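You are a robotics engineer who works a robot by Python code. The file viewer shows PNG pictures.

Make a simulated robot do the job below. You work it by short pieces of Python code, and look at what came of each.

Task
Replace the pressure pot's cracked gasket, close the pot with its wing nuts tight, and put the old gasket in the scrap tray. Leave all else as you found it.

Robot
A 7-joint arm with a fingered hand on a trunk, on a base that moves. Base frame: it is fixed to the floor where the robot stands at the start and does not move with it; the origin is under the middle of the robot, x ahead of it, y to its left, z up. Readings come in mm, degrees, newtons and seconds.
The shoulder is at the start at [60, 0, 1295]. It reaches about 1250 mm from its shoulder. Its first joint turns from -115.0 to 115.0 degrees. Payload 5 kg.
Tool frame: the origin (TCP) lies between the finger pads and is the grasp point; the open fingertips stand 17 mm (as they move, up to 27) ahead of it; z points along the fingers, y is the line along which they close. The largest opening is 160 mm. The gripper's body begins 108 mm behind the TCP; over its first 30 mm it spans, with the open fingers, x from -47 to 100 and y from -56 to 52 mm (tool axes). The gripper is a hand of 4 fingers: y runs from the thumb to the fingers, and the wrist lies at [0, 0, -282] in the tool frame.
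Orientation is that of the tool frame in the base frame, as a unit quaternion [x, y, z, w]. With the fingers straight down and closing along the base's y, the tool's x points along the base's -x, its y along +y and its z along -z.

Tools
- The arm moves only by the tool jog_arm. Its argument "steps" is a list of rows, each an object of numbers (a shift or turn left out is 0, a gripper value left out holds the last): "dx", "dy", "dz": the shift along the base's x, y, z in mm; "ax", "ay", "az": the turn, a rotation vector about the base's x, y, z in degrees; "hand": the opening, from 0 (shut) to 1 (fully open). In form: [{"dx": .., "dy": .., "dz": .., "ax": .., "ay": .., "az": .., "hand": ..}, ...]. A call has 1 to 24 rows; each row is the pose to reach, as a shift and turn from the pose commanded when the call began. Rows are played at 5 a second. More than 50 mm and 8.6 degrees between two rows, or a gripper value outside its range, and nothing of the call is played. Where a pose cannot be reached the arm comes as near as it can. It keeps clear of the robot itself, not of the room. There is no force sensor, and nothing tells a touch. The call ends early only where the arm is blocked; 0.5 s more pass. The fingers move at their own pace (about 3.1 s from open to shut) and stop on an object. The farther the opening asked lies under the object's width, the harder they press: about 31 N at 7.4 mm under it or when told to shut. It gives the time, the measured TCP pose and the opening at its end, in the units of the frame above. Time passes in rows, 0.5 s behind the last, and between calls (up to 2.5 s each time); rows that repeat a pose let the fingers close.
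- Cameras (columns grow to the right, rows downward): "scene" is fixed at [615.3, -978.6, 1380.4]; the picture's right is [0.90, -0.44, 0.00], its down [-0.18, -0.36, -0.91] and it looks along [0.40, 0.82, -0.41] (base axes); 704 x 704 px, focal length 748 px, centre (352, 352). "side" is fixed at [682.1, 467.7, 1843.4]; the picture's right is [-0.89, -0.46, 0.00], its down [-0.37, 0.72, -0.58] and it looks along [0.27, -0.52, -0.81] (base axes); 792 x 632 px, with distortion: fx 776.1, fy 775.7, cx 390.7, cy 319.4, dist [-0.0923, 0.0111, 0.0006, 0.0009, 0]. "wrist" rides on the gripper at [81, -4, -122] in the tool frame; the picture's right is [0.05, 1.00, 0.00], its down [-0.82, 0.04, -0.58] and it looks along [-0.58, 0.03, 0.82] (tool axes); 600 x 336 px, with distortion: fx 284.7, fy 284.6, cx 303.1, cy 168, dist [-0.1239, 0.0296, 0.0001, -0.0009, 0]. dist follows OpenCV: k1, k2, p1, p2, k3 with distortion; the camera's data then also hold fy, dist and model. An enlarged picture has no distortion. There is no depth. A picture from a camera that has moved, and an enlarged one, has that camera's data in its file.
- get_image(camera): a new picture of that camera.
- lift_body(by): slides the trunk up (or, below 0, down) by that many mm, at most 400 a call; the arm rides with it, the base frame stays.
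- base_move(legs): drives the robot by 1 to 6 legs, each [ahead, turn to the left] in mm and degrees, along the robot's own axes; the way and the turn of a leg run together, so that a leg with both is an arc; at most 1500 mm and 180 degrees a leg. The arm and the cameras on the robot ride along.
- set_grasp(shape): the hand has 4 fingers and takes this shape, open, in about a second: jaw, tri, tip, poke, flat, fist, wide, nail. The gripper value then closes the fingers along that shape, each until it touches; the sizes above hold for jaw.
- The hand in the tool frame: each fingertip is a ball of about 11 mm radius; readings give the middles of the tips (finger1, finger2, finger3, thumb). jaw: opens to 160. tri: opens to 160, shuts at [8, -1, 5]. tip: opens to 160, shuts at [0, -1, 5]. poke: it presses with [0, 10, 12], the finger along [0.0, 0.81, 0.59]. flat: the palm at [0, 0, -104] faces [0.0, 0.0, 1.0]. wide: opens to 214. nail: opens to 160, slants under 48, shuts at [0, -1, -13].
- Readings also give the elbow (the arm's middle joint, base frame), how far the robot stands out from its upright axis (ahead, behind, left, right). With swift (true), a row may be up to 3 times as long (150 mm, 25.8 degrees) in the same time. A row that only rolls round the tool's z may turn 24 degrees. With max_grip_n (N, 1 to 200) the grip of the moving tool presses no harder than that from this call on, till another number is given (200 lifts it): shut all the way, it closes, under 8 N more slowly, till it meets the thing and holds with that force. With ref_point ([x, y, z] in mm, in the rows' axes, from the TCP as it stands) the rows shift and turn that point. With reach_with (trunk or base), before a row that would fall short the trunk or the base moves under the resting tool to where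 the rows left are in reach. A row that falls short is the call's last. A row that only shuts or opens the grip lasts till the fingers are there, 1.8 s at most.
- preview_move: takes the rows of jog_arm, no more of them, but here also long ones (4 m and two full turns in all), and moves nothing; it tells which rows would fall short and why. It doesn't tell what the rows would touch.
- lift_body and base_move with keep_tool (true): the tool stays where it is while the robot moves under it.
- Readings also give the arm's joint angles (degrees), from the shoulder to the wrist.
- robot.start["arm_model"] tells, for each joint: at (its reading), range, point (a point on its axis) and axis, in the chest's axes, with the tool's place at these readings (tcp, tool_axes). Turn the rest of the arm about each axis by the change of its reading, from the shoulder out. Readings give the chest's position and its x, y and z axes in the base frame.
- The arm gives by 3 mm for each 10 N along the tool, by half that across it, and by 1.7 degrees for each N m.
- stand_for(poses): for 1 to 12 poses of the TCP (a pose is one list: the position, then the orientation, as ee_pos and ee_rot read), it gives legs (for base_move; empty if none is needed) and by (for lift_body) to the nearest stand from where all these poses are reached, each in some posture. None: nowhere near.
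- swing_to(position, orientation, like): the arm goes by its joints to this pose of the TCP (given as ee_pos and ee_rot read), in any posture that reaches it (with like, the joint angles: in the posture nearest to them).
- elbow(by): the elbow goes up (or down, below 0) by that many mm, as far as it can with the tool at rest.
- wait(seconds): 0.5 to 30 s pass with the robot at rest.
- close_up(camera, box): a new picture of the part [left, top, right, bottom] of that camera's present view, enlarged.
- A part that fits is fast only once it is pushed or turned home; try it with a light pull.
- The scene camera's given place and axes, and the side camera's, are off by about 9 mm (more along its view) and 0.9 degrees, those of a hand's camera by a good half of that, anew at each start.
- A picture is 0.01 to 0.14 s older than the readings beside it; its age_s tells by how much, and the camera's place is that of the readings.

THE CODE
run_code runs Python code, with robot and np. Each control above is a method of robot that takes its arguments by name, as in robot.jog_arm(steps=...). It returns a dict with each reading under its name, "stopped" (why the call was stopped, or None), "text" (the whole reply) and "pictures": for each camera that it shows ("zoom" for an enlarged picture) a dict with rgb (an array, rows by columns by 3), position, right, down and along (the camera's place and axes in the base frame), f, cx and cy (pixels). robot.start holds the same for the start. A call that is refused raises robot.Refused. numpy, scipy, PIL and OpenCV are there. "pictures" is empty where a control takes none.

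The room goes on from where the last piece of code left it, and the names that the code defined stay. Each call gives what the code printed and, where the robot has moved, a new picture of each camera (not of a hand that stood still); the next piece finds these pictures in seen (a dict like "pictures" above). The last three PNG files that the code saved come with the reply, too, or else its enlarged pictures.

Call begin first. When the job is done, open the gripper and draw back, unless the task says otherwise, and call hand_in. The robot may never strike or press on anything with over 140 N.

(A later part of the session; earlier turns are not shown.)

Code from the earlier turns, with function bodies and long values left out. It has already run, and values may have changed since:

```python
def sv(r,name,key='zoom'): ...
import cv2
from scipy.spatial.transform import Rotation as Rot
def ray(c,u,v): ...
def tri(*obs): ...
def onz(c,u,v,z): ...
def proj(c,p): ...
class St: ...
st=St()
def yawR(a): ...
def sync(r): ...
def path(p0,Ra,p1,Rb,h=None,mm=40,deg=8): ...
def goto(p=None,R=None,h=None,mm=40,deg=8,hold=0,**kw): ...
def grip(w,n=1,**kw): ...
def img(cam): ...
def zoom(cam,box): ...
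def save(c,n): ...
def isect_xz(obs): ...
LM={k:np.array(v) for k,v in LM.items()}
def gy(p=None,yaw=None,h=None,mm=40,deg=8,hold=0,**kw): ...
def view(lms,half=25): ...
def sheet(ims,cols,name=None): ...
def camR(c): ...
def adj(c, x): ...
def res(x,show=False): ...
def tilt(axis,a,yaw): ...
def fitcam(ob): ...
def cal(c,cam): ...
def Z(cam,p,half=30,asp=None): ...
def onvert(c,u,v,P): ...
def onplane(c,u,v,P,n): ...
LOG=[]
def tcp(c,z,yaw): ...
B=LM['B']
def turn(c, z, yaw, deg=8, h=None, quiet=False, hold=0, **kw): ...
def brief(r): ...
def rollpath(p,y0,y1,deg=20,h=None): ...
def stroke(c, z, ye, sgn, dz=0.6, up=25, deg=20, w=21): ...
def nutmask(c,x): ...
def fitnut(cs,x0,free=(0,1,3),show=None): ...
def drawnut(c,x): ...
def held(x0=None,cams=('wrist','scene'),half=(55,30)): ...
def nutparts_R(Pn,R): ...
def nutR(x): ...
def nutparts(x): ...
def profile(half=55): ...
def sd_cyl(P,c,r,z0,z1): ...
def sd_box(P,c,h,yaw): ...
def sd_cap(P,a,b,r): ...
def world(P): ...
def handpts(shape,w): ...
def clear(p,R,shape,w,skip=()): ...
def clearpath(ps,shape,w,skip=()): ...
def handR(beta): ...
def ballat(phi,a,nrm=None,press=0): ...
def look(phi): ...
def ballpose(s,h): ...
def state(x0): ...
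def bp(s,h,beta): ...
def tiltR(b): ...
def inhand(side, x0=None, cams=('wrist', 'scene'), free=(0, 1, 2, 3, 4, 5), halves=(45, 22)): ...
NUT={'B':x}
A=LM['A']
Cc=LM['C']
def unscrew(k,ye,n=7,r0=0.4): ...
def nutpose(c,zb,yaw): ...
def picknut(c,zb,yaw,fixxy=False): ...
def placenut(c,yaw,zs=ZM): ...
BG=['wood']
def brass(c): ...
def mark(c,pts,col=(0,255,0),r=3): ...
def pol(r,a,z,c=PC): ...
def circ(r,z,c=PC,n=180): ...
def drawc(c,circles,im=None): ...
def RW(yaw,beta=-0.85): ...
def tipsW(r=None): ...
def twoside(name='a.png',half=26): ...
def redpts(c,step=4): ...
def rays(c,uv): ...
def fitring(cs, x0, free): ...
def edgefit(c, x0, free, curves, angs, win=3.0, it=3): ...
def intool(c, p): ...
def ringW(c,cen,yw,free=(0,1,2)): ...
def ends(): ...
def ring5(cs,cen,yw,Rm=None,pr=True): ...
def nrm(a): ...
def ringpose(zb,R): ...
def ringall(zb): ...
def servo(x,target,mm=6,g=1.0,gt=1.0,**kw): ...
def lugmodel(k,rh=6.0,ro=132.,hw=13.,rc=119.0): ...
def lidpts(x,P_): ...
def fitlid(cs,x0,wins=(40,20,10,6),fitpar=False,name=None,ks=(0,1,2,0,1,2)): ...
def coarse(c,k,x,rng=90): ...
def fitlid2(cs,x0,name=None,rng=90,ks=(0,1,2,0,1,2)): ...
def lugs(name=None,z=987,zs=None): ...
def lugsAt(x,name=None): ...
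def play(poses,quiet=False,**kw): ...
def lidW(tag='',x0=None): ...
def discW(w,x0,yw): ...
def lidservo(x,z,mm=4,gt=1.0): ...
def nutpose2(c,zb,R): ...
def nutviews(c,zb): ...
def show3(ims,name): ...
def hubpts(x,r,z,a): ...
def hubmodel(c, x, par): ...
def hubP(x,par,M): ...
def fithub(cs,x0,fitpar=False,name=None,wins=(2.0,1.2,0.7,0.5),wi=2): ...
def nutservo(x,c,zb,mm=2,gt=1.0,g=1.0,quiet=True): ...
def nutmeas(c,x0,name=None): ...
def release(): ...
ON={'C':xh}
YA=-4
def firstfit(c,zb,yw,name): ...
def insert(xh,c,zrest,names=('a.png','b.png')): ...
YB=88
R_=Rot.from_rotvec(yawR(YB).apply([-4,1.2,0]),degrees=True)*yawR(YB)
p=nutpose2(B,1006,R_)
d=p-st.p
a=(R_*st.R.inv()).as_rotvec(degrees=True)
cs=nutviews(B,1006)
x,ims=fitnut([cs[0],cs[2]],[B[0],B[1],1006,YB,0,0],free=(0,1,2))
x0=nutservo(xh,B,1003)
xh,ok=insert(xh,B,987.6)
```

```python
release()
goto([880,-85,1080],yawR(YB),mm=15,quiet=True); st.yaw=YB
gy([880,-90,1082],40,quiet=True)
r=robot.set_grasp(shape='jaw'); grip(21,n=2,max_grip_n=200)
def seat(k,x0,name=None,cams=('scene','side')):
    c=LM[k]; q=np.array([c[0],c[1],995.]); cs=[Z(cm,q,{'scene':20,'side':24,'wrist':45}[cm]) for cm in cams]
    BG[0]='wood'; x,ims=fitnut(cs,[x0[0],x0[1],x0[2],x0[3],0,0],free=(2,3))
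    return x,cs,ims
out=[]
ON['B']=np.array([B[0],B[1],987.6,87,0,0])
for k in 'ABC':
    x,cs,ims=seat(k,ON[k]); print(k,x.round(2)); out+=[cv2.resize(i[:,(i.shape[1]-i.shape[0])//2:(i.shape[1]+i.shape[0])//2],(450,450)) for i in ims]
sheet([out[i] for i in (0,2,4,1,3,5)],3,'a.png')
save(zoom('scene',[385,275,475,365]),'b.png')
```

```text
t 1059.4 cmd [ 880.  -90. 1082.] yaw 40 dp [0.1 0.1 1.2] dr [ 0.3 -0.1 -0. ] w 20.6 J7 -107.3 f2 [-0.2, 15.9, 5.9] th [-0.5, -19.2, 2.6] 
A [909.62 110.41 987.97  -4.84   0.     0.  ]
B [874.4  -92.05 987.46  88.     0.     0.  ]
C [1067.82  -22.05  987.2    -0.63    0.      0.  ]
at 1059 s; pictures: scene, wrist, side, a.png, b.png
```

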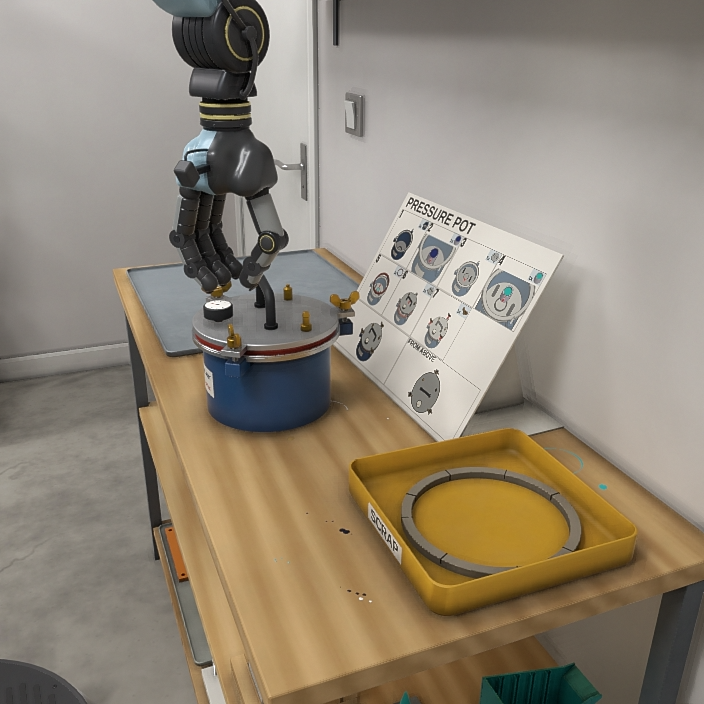

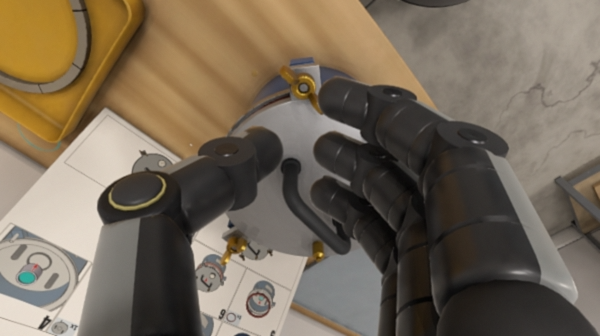

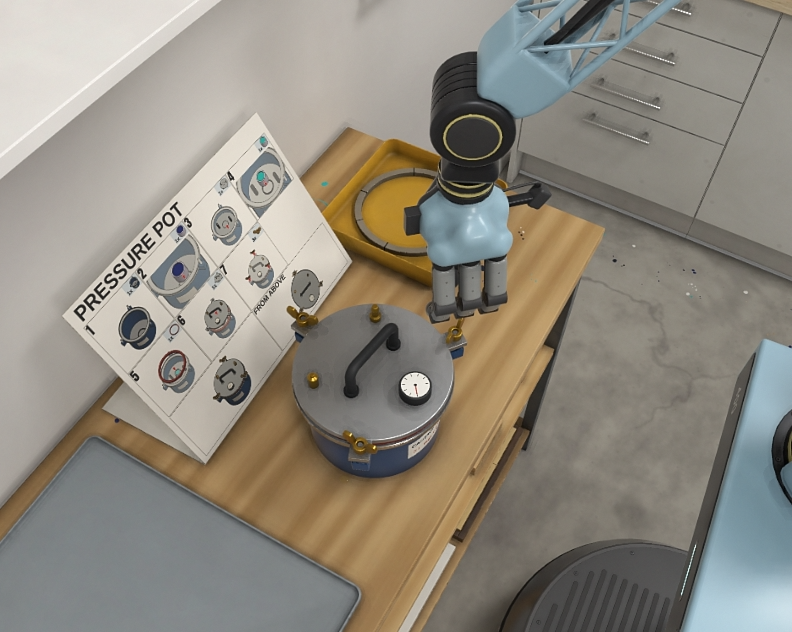

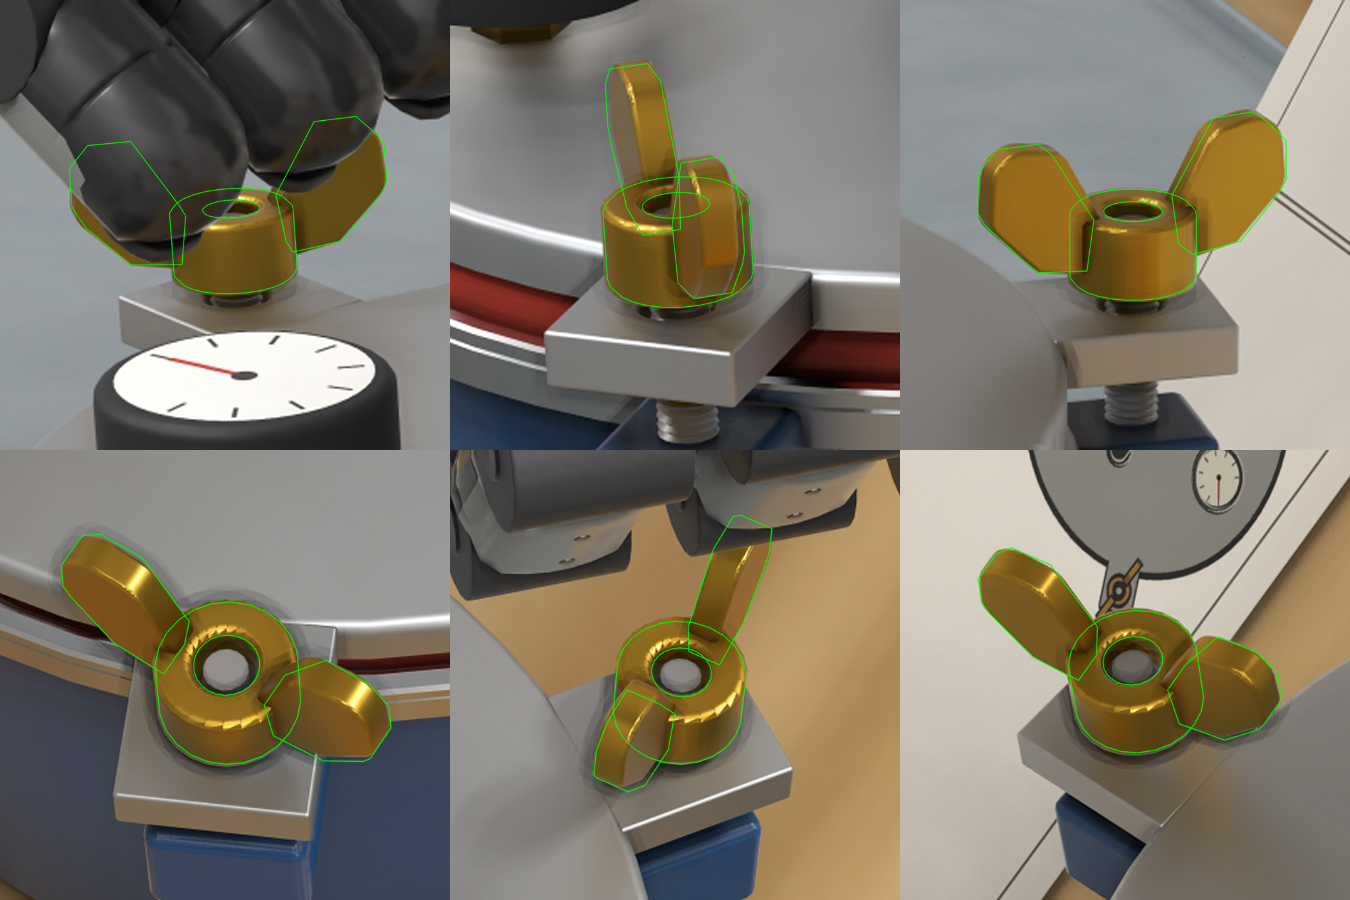

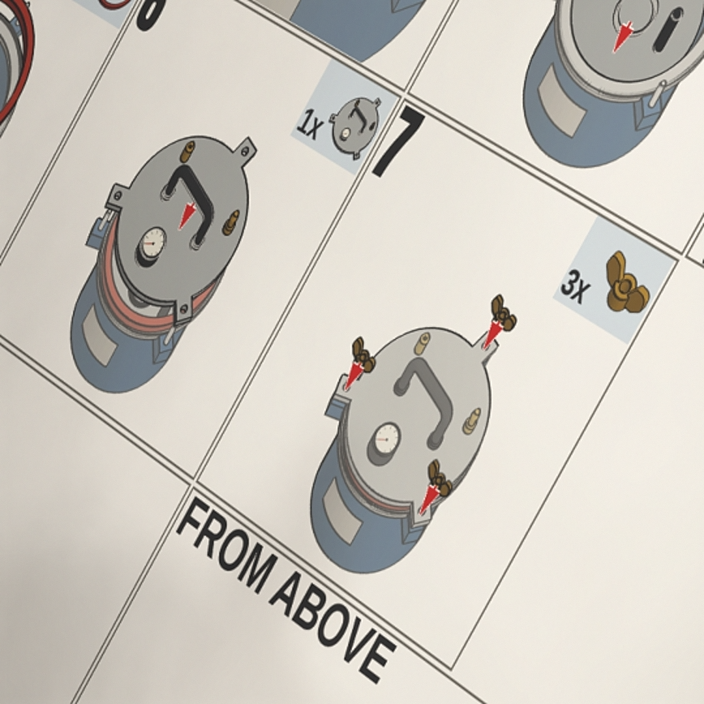

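```python
print([(j.get('range')) for j in robot.start['arm_model']['joints']] if 'joints' in robot.start['arm_model'] else robot.start['arm_model'])
def hubz(k,th,z0,name=None):
    c=ON[k]; q=np.array([c[0],c[1],z0+3]); cs=[Z('scene',q,18),Z('side',q,22)]; BG[0]='wood'
    x,ims=fitnut(cs,[c[0],c[1],z0,th,0,0],free=(2,3))
    if name: show3(ims,name)
    return x,cs
def gap(k,z0=986):
    c=ON[k]; return Z('scene',[c[0],c[1],988],14)['rgb']
YE=-144
gy([B[0],B[1],1035.3],YE+100,h=21/160.,mm=20,deg=8,hold=1)
g=[gap('B')]
for i in range(2):
    r=stroke(B,1010.3-0.625*i,YE,-1,dz=-0.6)
    x,cs=hubz('B',88,987-0.6*i); print(x.round(2)); g.append(gap('B'))
sheet([cv2.resize(i,(600,600)) for i in g],3,'a.png')
```

```text
{'at': [-12.8, 30.1, 27.57, 105.56, -17.97, 48.67, -40.81], 'range': [[-112.0, 112.0], [-18.0, 155.0], [-147.0, 147.0], [2.0, 147.0], [-164.0, 164.0], [-115.0, 115.0], [-172.0, 172.0]], 'point': [[59.9, -0.2, -99.9], [59.9, -0.2, 0.1], [133.1, 16.4, 129.6], [331.9, 82.0, 412.8], [432.1, 177.7, 346.3], [585.7, 355.9, 139.4], [585.7, 356.0, 69.4]], 'axis': [[0.0001, 0.0002, -1.0], [-0.2216, 0.9751, 0.0002], [0.489, 0.111, 0.8652], [-0.5869, 0.7756, 0.2323], [0.4904, 0.5688, -0.6603], [-0.7571, 0.6533, 0.0005], [-0.0003, 0.0005, -1.0]], 'slides': [False, False, False, False, False, False, False], 'tcp': [585.7, 356.1, -142.3], 'tool_axes': [[-1.0, -0.0003, 0.0003], [-0.0003, 1.0, 0.0005], [-0.0003, 0.0005, -1.0]]}
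t 1062.3 cmd [ 874.4  -92.1 1035.3] yaw -44 dp [-0.6  0.8 -0.1] dr [ 0.1 -0.1 -0.4] w 21.2 J7 -34.4 f2 [0.7, 20.0, 6.1] th [-0.1, -23.2, 3.5] 
z 1010.3 end dp [-0.3  1.  -0.2] dr [ 0.1  0.  -0.4] w 20.2 J7 39.4
[874.4  -92.05 986.81  88.39   0.     0.  ]
z 1009.7 end dp [ 0.6 -0.1  1.6] dr [ 0.1  0.1 -0.5] w 19.9 J7 37.0
[874.4  -92.05 986.19  88.07   0.     0.  ]
at 1077 s; pictures: scene, wrist, side, a.png
```

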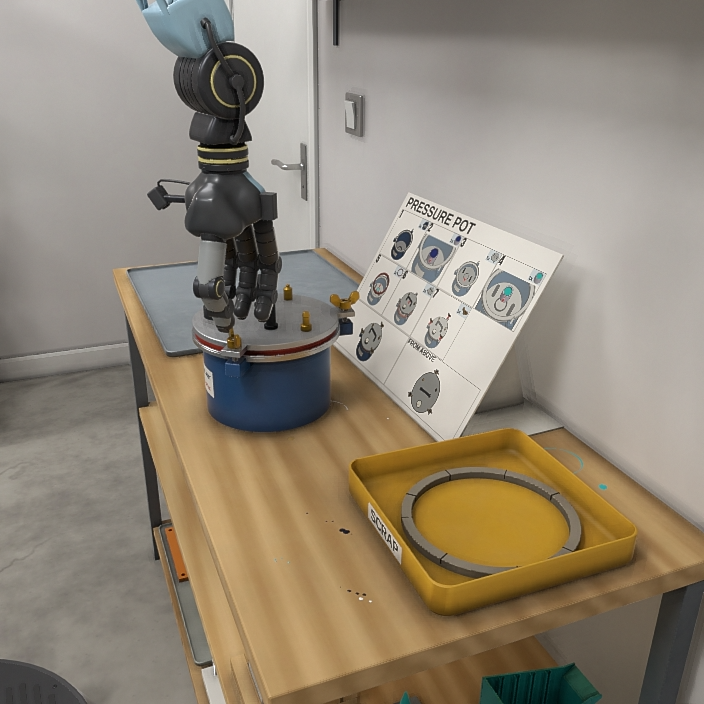

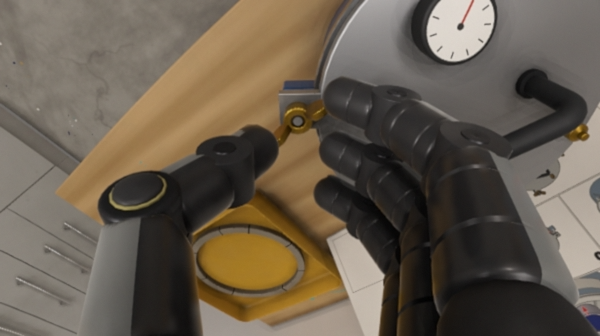

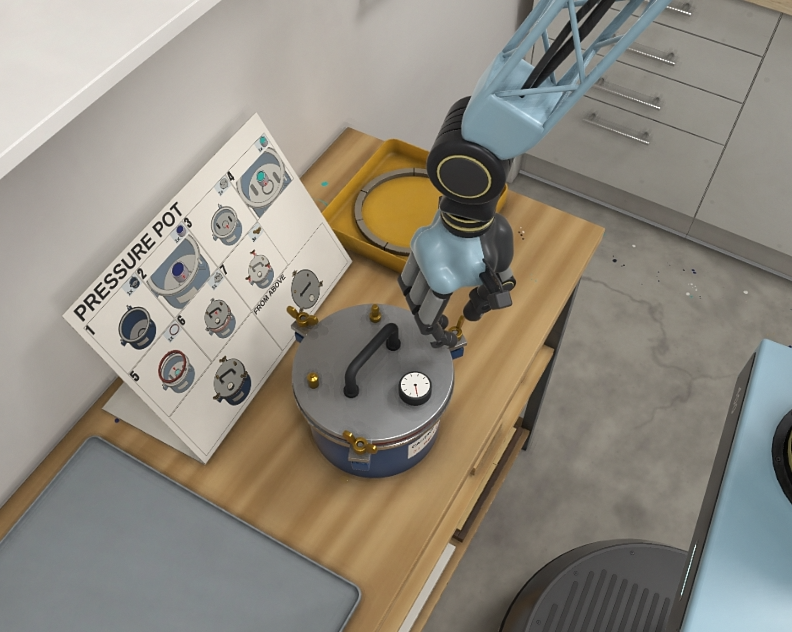

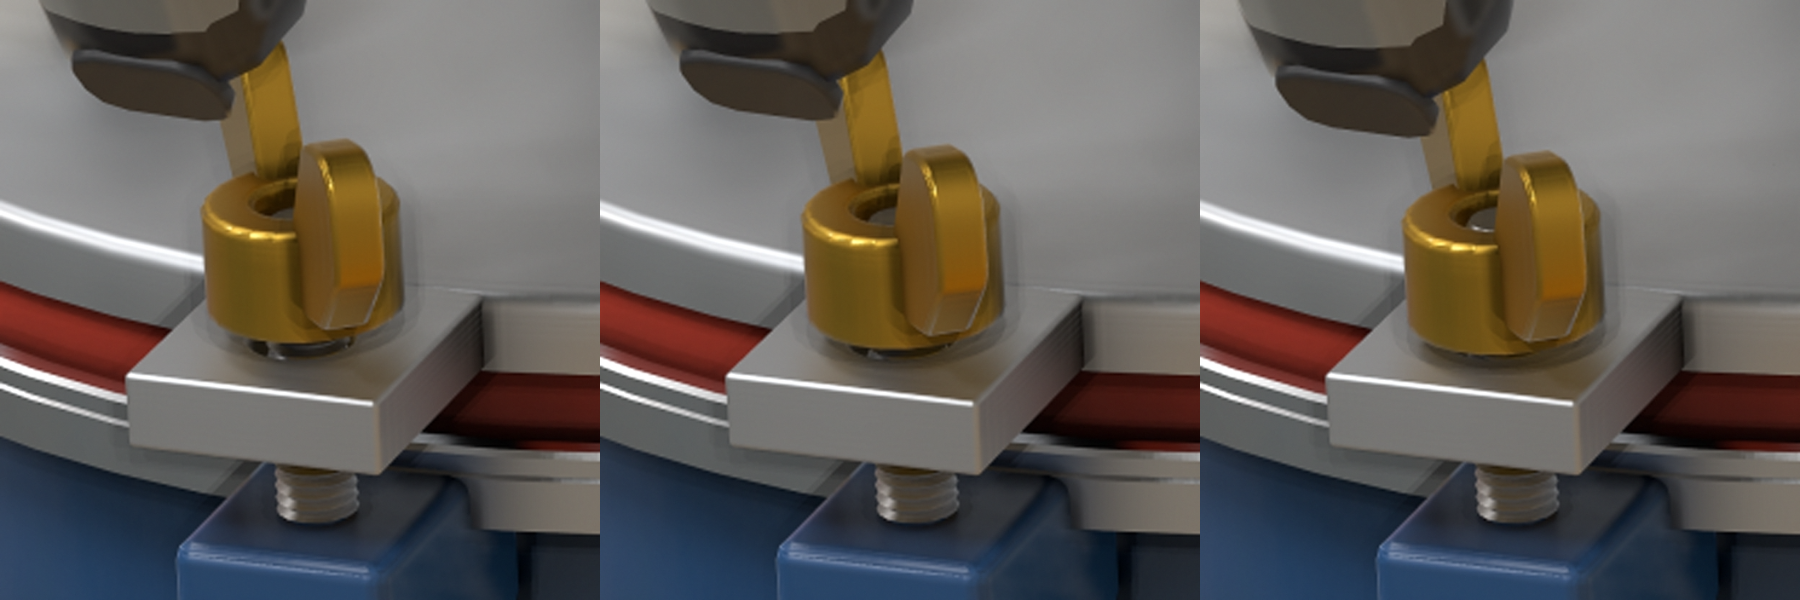

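```python
for i in range(2,5):
    r=stroke(B,1010.3-0.625*i,YE,-1,dz=-0.6)
    x,cs=hubz('B',88,987-0.6*i); print(x.round(2))
ON['B'][2:4]=x[2:4]; g=[gap('B')]
def drive(c,z,y0,y1,ym,up=25,w=21):
    # lifted to lifted: lower at y0, turn clockwise to y1, back off, rise, roll to ym
    h=w/160.; hi=np.array([c[0],c[1],z+up]); lo=np.array([c[0],c[1],z])
    gy(hi,y0,h=h,deg=8 if np.linalg.norm(hi-st.p)>0.01 else 20,quiet=True,hold=1)
    gy(lo,mm=13,hold=1,quiet=True)
    gy(None,y1,deg=20)
    gy(None,y1+25,deg=20,quiet=True); gy(hi,mm=13,hold=1,quiet=True); gy(None,ym,deg=20,quiet=True)
# nut C
gy([B[0],B[1],1065],mm=15,quiet=True)
gy([Cc[0],Cc[1],1065],-15,mm=35,quiet=True)
print(min(clear(np.array([Cc[0],Cc[1],1006.5]),yawR(y),'jaw',21)[0] for y in range(-144,62,10)))
drive(Cc,1010.0,-15,YE,YE+100)
x,cs=hubz('C',88,986.9); print(x.round(2))
for i in range(4):
    r=stroke(Cc,1009.7-0.625*i,YE,-1,dz=-0.6)
    x,cs=hubz('C',88,986.3-0.6*i); print(x.round(2))
ON['C'][2:4]=x[2:4]; g.append(gap('C'))
sheet([cv2.resize(i,(600,600)) for i in g],2,'a.png')
```

```text
z 1009.0 end dp [0.1 0.1 1.2] dr [ 0.   0.  -0.3] w 19.8 J7 34.2
[874.4  -92.05 985.57  86.91   0.     0.  ]
z 1008.4 end dp [-1.1 -0.4 -0.6] dr [ 0.  -0.1 -0.5] w 21.2 J7 30.8
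[874.4  -92.05 984.92  87.4    0.     0.  ]
z 1007.8 end dp [-0.5  1.8  0.3] dr [-0.3  0.4 -0.4] w 20.3 J7 27.1
[874.4  -92.05 984.11  86.68   0.     0.  ]
(4.7, 'flange')
t 1105.1 cmd [1067.7  -21.4 1010. ] yaw -144 dp [0.9 2.  0. ] dr [ 0.1  0.1 -0.3] w 21.2 J7 38.9 f2 [0.0, 21.9, 5.7] th [-0.6, -22.8, 3.9] 
[1067.82  -22.05  986.96   86.98    0.      0.  ]
z 1009.7 end dp [0.  1.1 1.1] dr [ 0.1  0.1 -0.3] w 20.5 J7 38.1
[1067.82  -22.05  986.35   86.98    0.      0.  ]
z 1009.1 end dp [0.8 1.4 1.7] dr [-0.   0.1 -0.4] w 20.8 J7 36.9
[1067.82  -22.05  985.72   85.79    0.      0.  ]
z 1008.5 end dp [0.5 2.2 0.4] dr [-0.1  0.3 -0.3] w 20.6 J7 34.9
[1067.82  -22.05  985.06   86.63    0.      0.  ]
z 1007.8 end dp [0.  1.4 1.7] dr [ 0.1  0.  -0.3] w 20.2 J7 33.0
[1067.82  -22.05  984.44   86.77    0.      0.  ]
at 1137 s; pictures: scene, wrist, side, a.png
```

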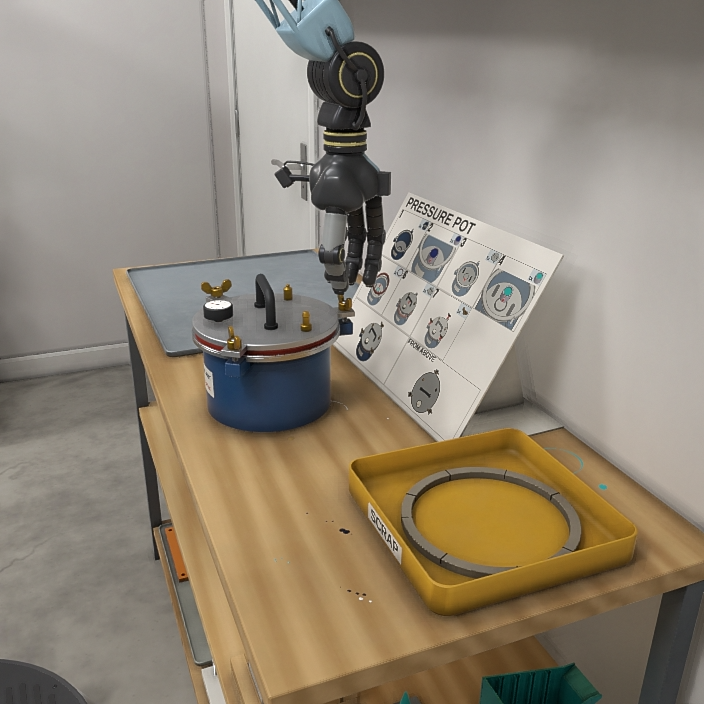

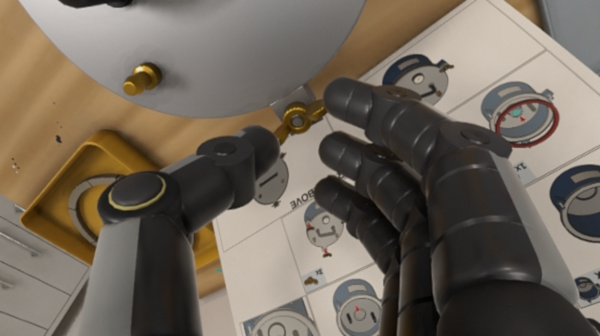

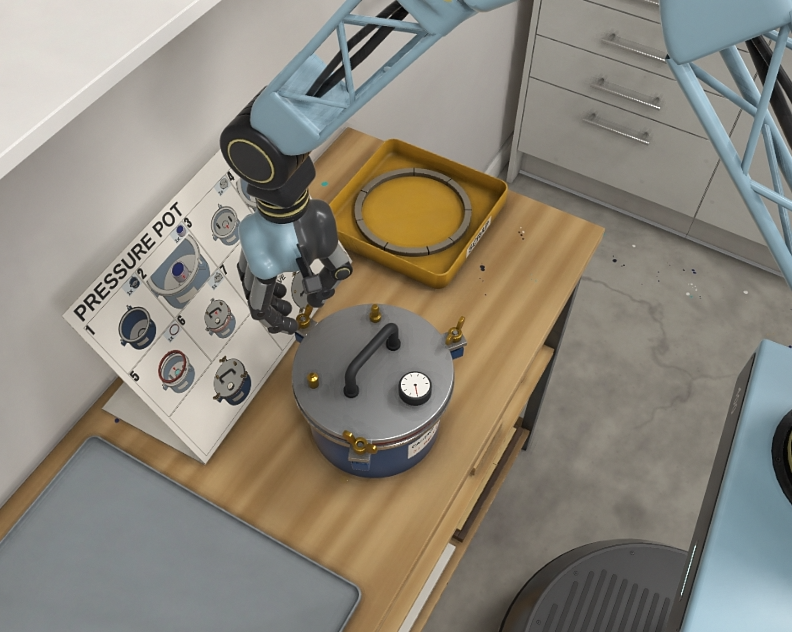

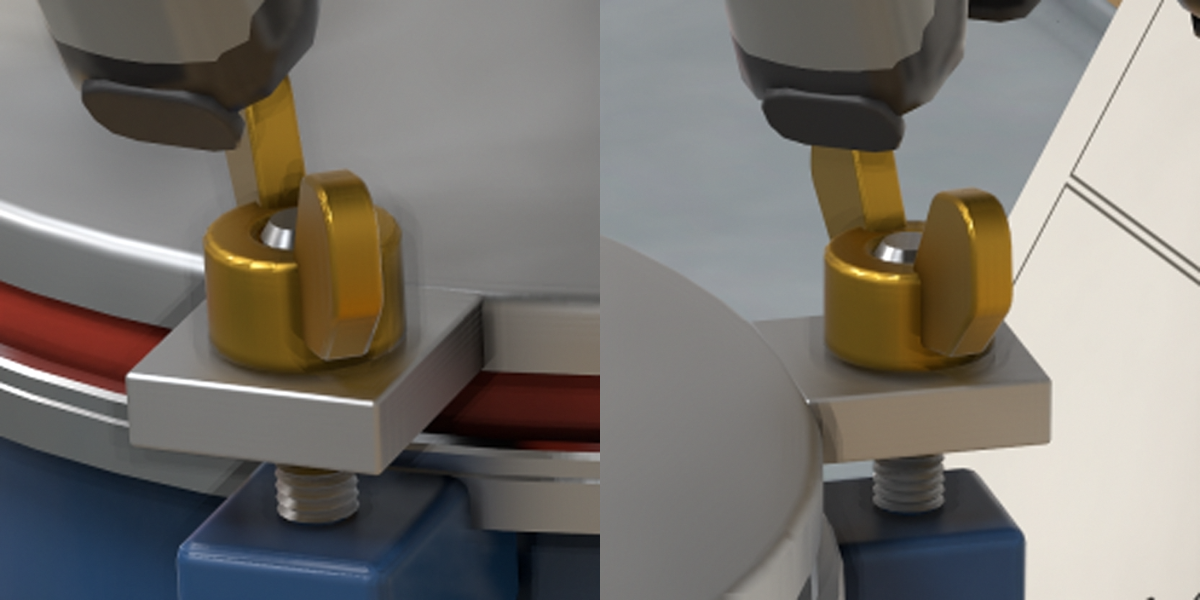

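```python
gy([Cc[0],Cc[1],1068],mm=15,quiet=True)
gy([A[0],A[1],1068],-18,mm=35,quiet=True)
print(sorted([clear(np.array([A[0],A[1],1007.0]),yawR(y),'jaw',21,skip=('flange','lugA'))[0]+(y,) for y in range(-190,62,10)])[:3])
drive(A,1010.4,-18,YE,YE+100)
x,cs=hubz('A',88,987.6); print(x.round(2))
for i in range(4):
    r=stroke(A,1010.1-0.625*i,YE,-1,dz=-0.6)
    x,cs=hubz('A',88,987.0-0.6*i); print(x.round(2))
ON['A'][2:4]=x[2:4]; save(gap('A'),'a.png')
```

```text
[(8.2, 'handle', -110), (8.4, 'handle', -180), (8.9, 'handle', -170)]
t 1143.4 cmd [ 909.6  110.3 1010.4] yaw -144 dp [0.8 1.2 1. ] dr [-0.3  0.4 -0.3] w 21.6 J7 42.8 f2 [0.2, 21.0, 5.8] th [-0.6, -24.0, 3.4] 
[909.62 110.41 986.99  88.97   0.     0.  ]
z 1010.1 end dp [-0.6 -0.   0.1] dr [ 0.   0.  -0.5] w 19.5 J7 39.0
[909.62 110.41 986.98  87.17   0.     0.  ]
z 1009.5 end dp [1.3 1.8 2.1] dr [-0.1 -0.  -0.5] w 20.1 J7 35.6
[909.62 110.41 985.71  85.8    0.     0.  ]
z 1008.9 end dp [0.  1.9 1.4] dr [ 0.1  0.1 -0.1] w 20.8 J7 31.5
[909.62 110.41 985.33  88.11   0.     0.  ]
z 1008.2 end dp [0.5 1.4 1.9] dr [0.2 0.1 0. ] w 20.4 J7 28.2
[909.62 110.41 984.69  87.44   0.     0.  ]
at 1175 s; pictures: scene, wrist, side, a.png
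```

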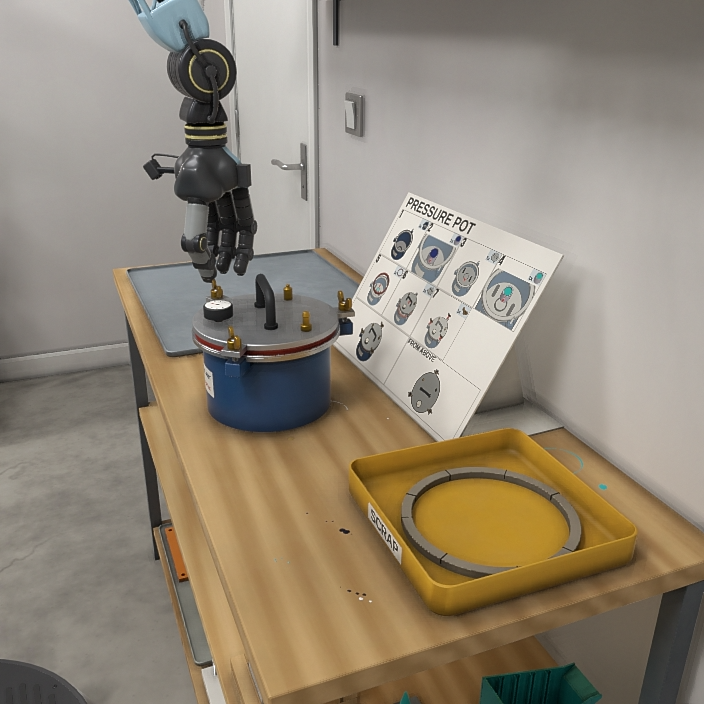

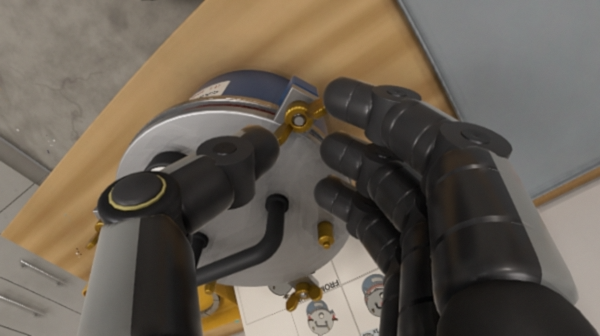

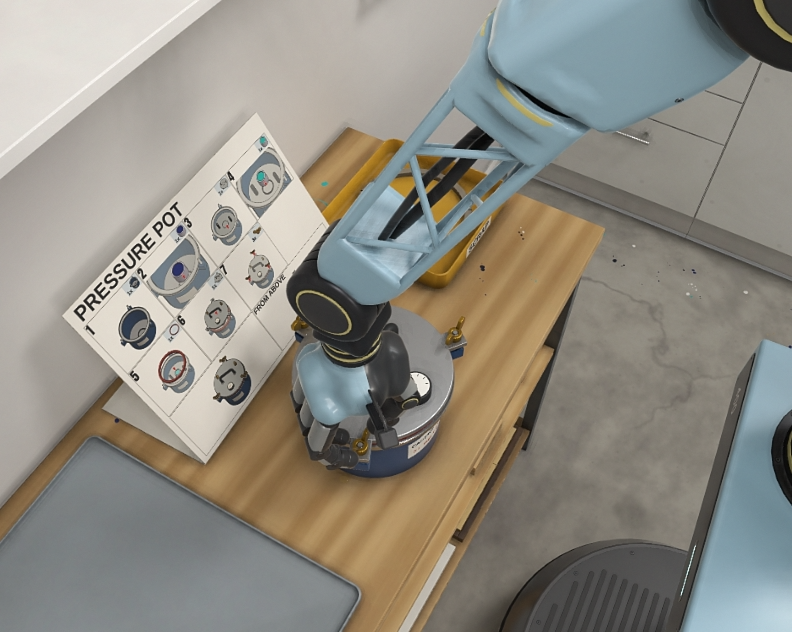

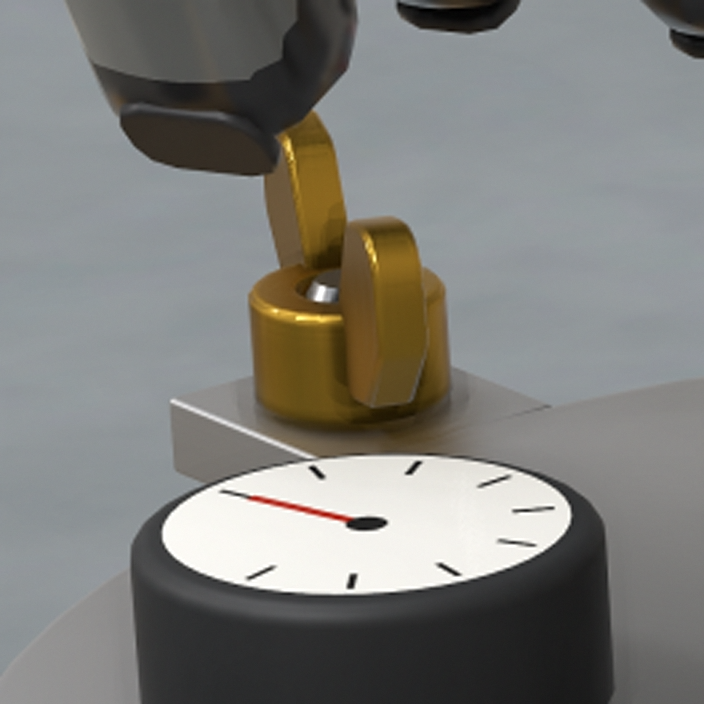

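```python
print(type(LOG),len(LOG))
try:
    for e in (list(LOG.items()) if isinstance(LOG,dict) else LOG)[:40]: print(str(e)[:300])
except Exception as e: print(e)
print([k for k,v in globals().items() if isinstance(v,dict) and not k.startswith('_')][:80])
```

```text
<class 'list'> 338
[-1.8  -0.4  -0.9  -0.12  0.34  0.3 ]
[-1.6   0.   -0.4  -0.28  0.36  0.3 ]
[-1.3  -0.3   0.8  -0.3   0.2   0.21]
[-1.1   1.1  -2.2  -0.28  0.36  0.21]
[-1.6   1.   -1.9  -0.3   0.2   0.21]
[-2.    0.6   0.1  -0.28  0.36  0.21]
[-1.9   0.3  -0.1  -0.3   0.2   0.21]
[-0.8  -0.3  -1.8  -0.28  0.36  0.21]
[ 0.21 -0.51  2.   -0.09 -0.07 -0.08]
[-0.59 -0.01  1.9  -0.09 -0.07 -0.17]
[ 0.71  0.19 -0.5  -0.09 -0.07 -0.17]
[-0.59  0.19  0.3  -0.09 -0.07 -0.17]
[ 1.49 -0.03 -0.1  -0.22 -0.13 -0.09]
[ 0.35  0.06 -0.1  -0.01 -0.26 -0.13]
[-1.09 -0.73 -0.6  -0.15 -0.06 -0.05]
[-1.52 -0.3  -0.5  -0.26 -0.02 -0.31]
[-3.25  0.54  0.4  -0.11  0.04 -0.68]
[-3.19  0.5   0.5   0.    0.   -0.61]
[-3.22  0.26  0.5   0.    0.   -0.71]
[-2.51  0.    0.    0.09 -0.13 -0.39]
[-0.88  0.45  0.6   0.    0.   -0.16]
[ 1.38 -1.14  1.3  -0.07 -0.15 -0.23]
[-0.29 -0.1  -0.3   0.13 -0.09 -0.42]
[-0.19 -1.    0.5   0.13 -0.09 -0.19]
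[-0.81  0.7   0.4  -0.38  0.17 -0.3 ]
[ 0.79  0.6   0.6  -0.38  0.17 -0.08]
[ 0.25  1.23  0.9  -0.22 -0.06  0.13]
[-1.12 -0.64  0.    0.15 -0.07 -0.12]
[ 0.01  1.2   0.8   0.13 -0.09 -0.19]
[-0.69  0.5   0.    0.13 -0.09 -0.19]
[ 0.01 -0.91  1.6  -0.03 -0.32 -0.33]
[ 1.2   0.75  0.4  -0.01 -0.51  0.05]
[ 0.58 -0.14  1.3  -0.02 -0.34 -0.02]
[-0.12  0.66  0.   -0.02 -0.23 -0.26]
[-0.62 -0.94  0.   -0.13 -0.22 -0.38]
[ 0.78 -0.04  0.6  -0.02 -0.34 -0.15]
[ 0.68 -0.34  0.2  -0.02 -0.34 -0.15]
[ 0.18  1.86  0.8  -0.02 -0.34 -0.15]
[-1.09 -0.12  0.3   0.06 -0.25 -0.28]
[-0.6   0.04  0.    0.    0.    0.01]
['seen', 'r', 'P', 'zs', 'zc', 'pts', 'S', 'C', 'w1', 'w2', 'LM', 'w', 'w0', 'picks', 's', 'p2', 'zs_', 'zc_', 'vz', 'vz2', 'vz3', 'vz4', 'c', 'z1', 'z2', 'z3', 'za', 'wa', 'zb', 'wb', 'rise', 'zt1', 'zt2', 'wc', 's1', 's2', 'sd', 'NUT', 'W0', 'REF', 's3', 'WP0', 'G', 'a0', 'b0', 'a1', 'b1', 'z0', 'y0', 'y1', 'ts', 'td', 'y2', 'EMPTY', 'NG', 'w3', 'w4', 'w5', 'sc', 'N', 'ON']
at 1175 s; pictures: none, as the robot has not moved
```

```python
def wingW(k,th):
    c=ON[k]; w=Z('wrist',[c[0],c[1],996],45); BG[0]='wood'
    x,ims=fitnut([w],[c[0],c[1],984.3,th,0,0],free=(0,1,3)); return x[3],ims[0]
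TL=[]
def steps(k,yaws,stop_lag=6,stop_dr=0.75,lag0=51.5,keep=None):
    ims=[]
    for y in yaws:
        r=gy(None,y,deg=15,quiet=True,hold=1)
        e=(Rot.from_quat(r['ee_rot'])*st.R.inv()).as_rotvec(degrees=True); dp=np.array(r['ee_pos'])-st.p
        th,im=wingW(k,y+lag0 if not TL or TL[-1][0]!=k else y+max(lag0,TL[-1][3])); ims.append(im); ft=r['fingertips']
        TL.append((k,y,th,th-y,e[2]))
        print(k,'yaw',round(y),'wing',round(th,1),'lag',round(th-y,1),'dr',e.round(2),'dp',dp.round(1),'w',r['gripper_width'],'f2',ft[1],'th',ft[3])
        if th-y>lag0+stop_lag or e[2]>stop_dr: break
    return ims
def lower(k,y0,z=1007.0):
    c=LM[k]; gy([c[0],c[1],z+25],y0,h=21/160.,deg=8 if np.linalg.norm(np.array([c[0],c[1],z+25])-st.p)>0.01 else 20,quiet=True,hold=1); gy([c[0],c[1],z],mm=13,hold=1,quiet=True)
def raise_(k,ym=None):
    gy(None,st.yaw+28,deg=10,quiet=True); gy(st.p+[0,0,25],mm=13,hold=1,quiet=True)
    if ym is not None: gy(None,ym,deg=20,quiet=True)
lower('A',61,1007.3)
gy(None,-40,deg=20,quiet=True)
ims=steps('A',[-60,-80,-100,-115,-130,-144])
sheet(ims[:6],3,'a.png')
```

```text
A yaw -60 wing -6.9 lag 53.1 dr [-0.02 -0.26  0.16] dp [1.5 1.6 1.5] w 20.4 f2 [-0.4, 20.5, 7.3] th [0.5, -23.2, 3.5]
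A yaw -80 wing -28.9 lag 51.1 dr [-0.13 -0.34 -0.02] dp [1.1 1.5 1.1] w 21.0 f2 [0.6, 20.9, 6.2] th [0.5, -23.2, 3.5]
A yaw -100 wing -47.1 lag 52.9 dr [-0.09 -0.07 -0.14] dp [0.7 0.9 1.1] w 21.8 f2 [0.6, 20.9, 6.2] th [0.5, -23.2, 3.5]
A yaw -115 wing -63.4 lag 51.6 dr [-0.06  0.1   0.09] dp [0.2 1.  1. ] w 21.4 f2 [0.6, 20.9, 6.2] th [0.5, -23.2, 3.5]
A yaw -130 wing -77.3 lag 52.7 dr [ 0.   0.  -0.1] dp [0.2 0.7 0.9] w 20.5 f2 [0.6, 20.9, 6.2] th [0.5, -23.2, 3.5]
A yaw -144 wing -90.8 lag 53.2 dr [ 0.    0.   -0.11] dp [-0.2  0.8  1.6] w 20.5 f2 [0.6, 20.9, 6.2] th [0.5, -23.2, 3.5]
at 1186 s; pictures: scene, wrist, side, a.png
```

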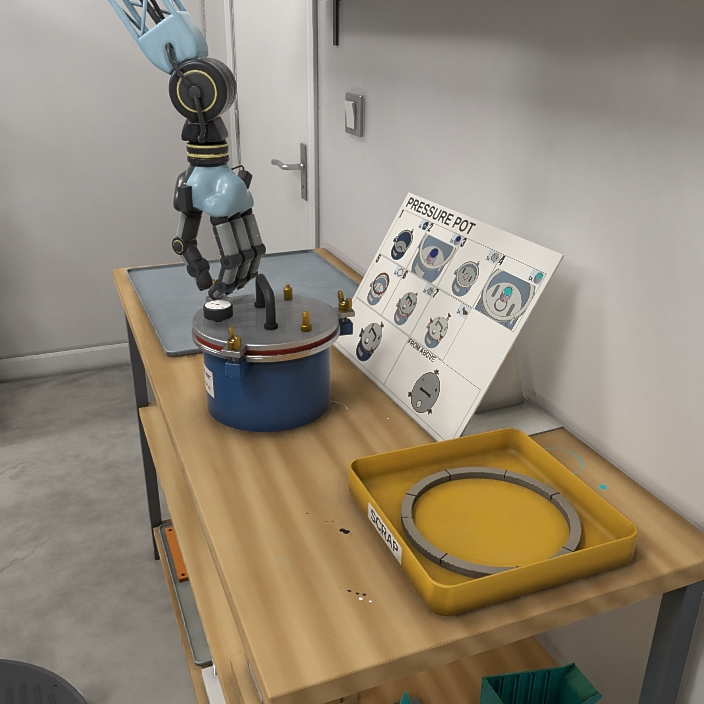

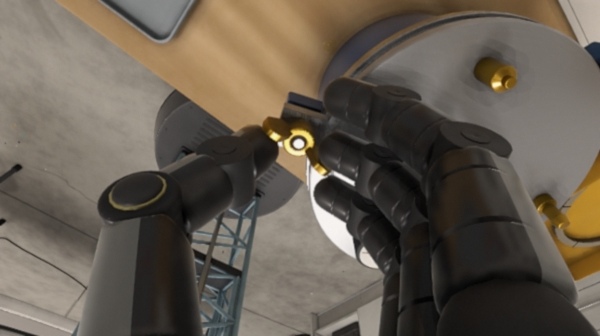

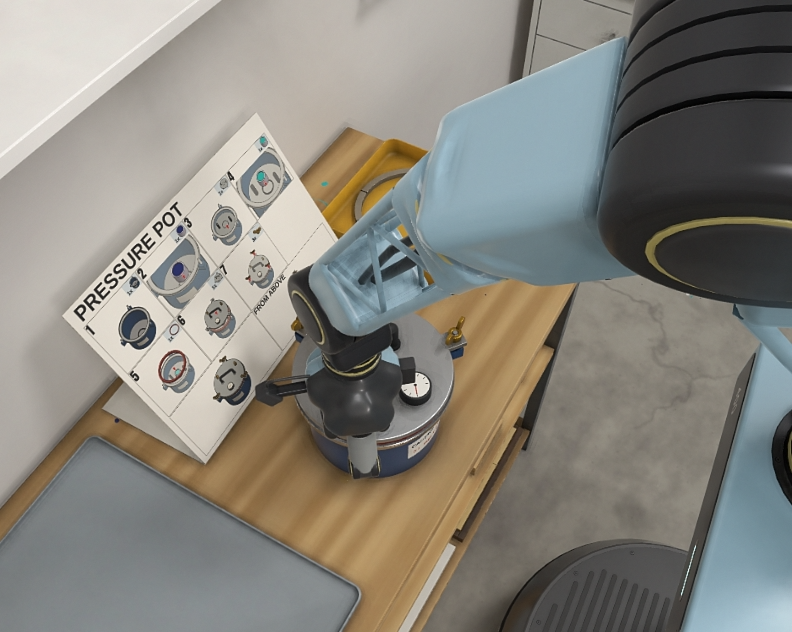

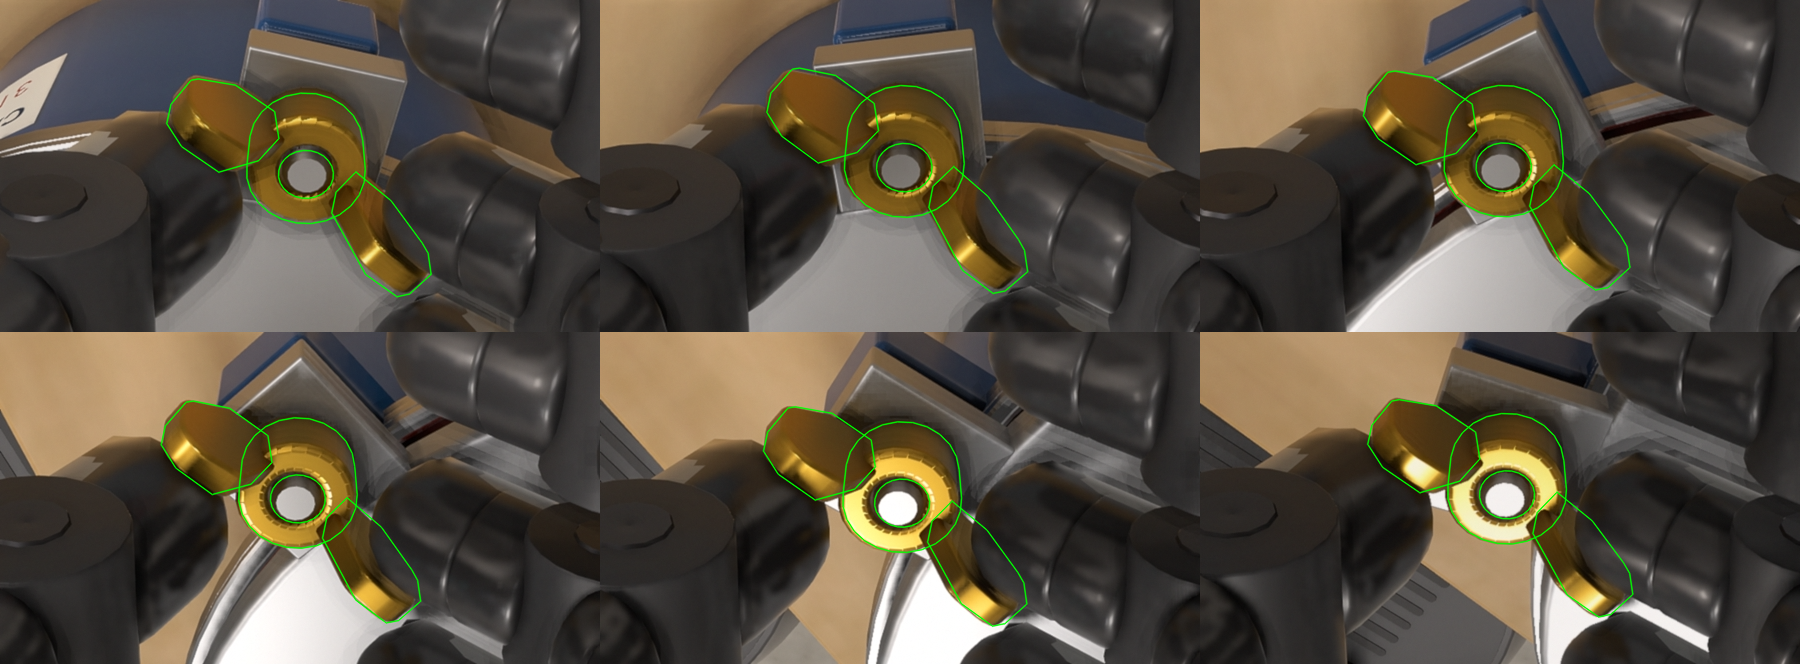

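```python
print(st.r['elbow'],st.r['joint angles'])
raise_('A',-44); gy(None,61,deg=20,quiet=True)
lower('A',61,1006.8)
gy(None,25,deg=12,quiet=True)
TL.append(('-',0,0,0,0))
ims=steps('A',[10,-4,-14,-22,-30,-37,-44,-50,-56,-62,-68,-74,-80],stop_lag=5.5,stop_dr=0.55,lag0=52.3)
sheet(ims[-6:],3,'a.png'); print(st.r['elbow'])
```

```text
[656.2, 214.3, 1662.5] [-47.6, 35.5, -41.3, 127.7, 45.3, 32.6, 25.8]
A yaw 10 wing 65.7 lag 55.7 dr [ 0.14 -0.33 -0.13] dp [1.  1.8 1.2] w 20.8 f2 [0.7, 21.8, 7.5] th [-0.5, -22.6, 4.2]
A yaw -4 wing 51.0 lag 55.0 dr [-0.   -0.11 -0.24] dp [1.4 2.2 1. ] w 21.1 f2 [0.6, 21.2, 5.8] th [-0.5, -22.6, 4.2]
A yaw -14 wing 41.3 lag 55.3 dr [-0.01 -0.11 -0.01] dp [1.3 2.6 1.7] w 21.0 f2 [0.6, 21.2, 5.8] th [0.0, -23.9, 4.2]
A yaw -22 wing 32.5 lag 54.5 dr [-0.02 -0.11 -0.01] dp [1.2 2.1 1.6] w 21.2 f2 [-0.4, 21.1, 7.5] th [-0.5, -24.3, 3.6]
A yaw -30 wing 19.2 lag 49.2 dr [ 0.05 -0.25 -0.16] dp [ 0.6  1.7 -0.2] w 21.7 f2 [-0.4, 20.2, 6.4] th [-0.5, -24.3, 3.6]
A yaw -37 wing 11.8 lag 48.8 dr [-0.07 -0.22  0.02] dp [ 0.4  1.6 -0.3] w 20.6 f2 [-0.4, 20.2, 6.4] th [-0.5, -24.3, 3.6]
A yaw -44 wing 7.7 lag 51.7 dr [ 0.02 -0.26 -0.16] dp [ 0.5  1.6 -0.6] w 20.9 f2 [-0.4, 21.7, 7.3] th [-0.5, -24.3, 3.6]
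A yaw -50 wing 0.8 lag 50.8 dr [-0.1  -0.21 -0.16] dp [0.1 1.5 0. ] w 20.9 f2 [-0.2, 21.3, 5.8] th [-0.5, -24.3, 3.6]
A yaw -56 wing -4.3 lag 51.7 dr [-0.16 -0.3  -0.05] dp [1.1 1.9 1.3] w 21.1 f2 [0.1, 22.2, 5.9] th [-0.5, -24.3, 3.6]
A yaw -62 wing -9.1 lag 52.9 dr [-0.18 -0.29 -0.26] dp [1.5 1.9 1. ] w 21.5 f2 [0.3, 21.5, 5.3] th [0.2, -24.0, 3.9]
A yaw -68 wing -15.9 lag 52.1 dr [-0.13 -0.19 -0.14] dp [1.  2.  1.1] w 20.6 f2 [0.3, 21.5, 5.3] th [0.0, -22.5, 4.2]
A yaw -74 wing -22.0 lag 52.0 dr [-0.23 -0.11 -0.15] dp [1.  1.7 1.2] w 21.1 f2 [0.3, 21.5, 5.3] th [0.0, -22.5, 4.2]
A yaw -80 wing -28.1 lag 51.9 dr [-0.15 -0.18 -0.02] dp [1.  1.7 1.2] w 21.1 f2 [0.3, 21.5, 5.3] th [0.0, -22.5, 4.2]
[666.8, 161.5, 1682.4]
at 1203 s; pictures: scene, wrist, side, a.png
```

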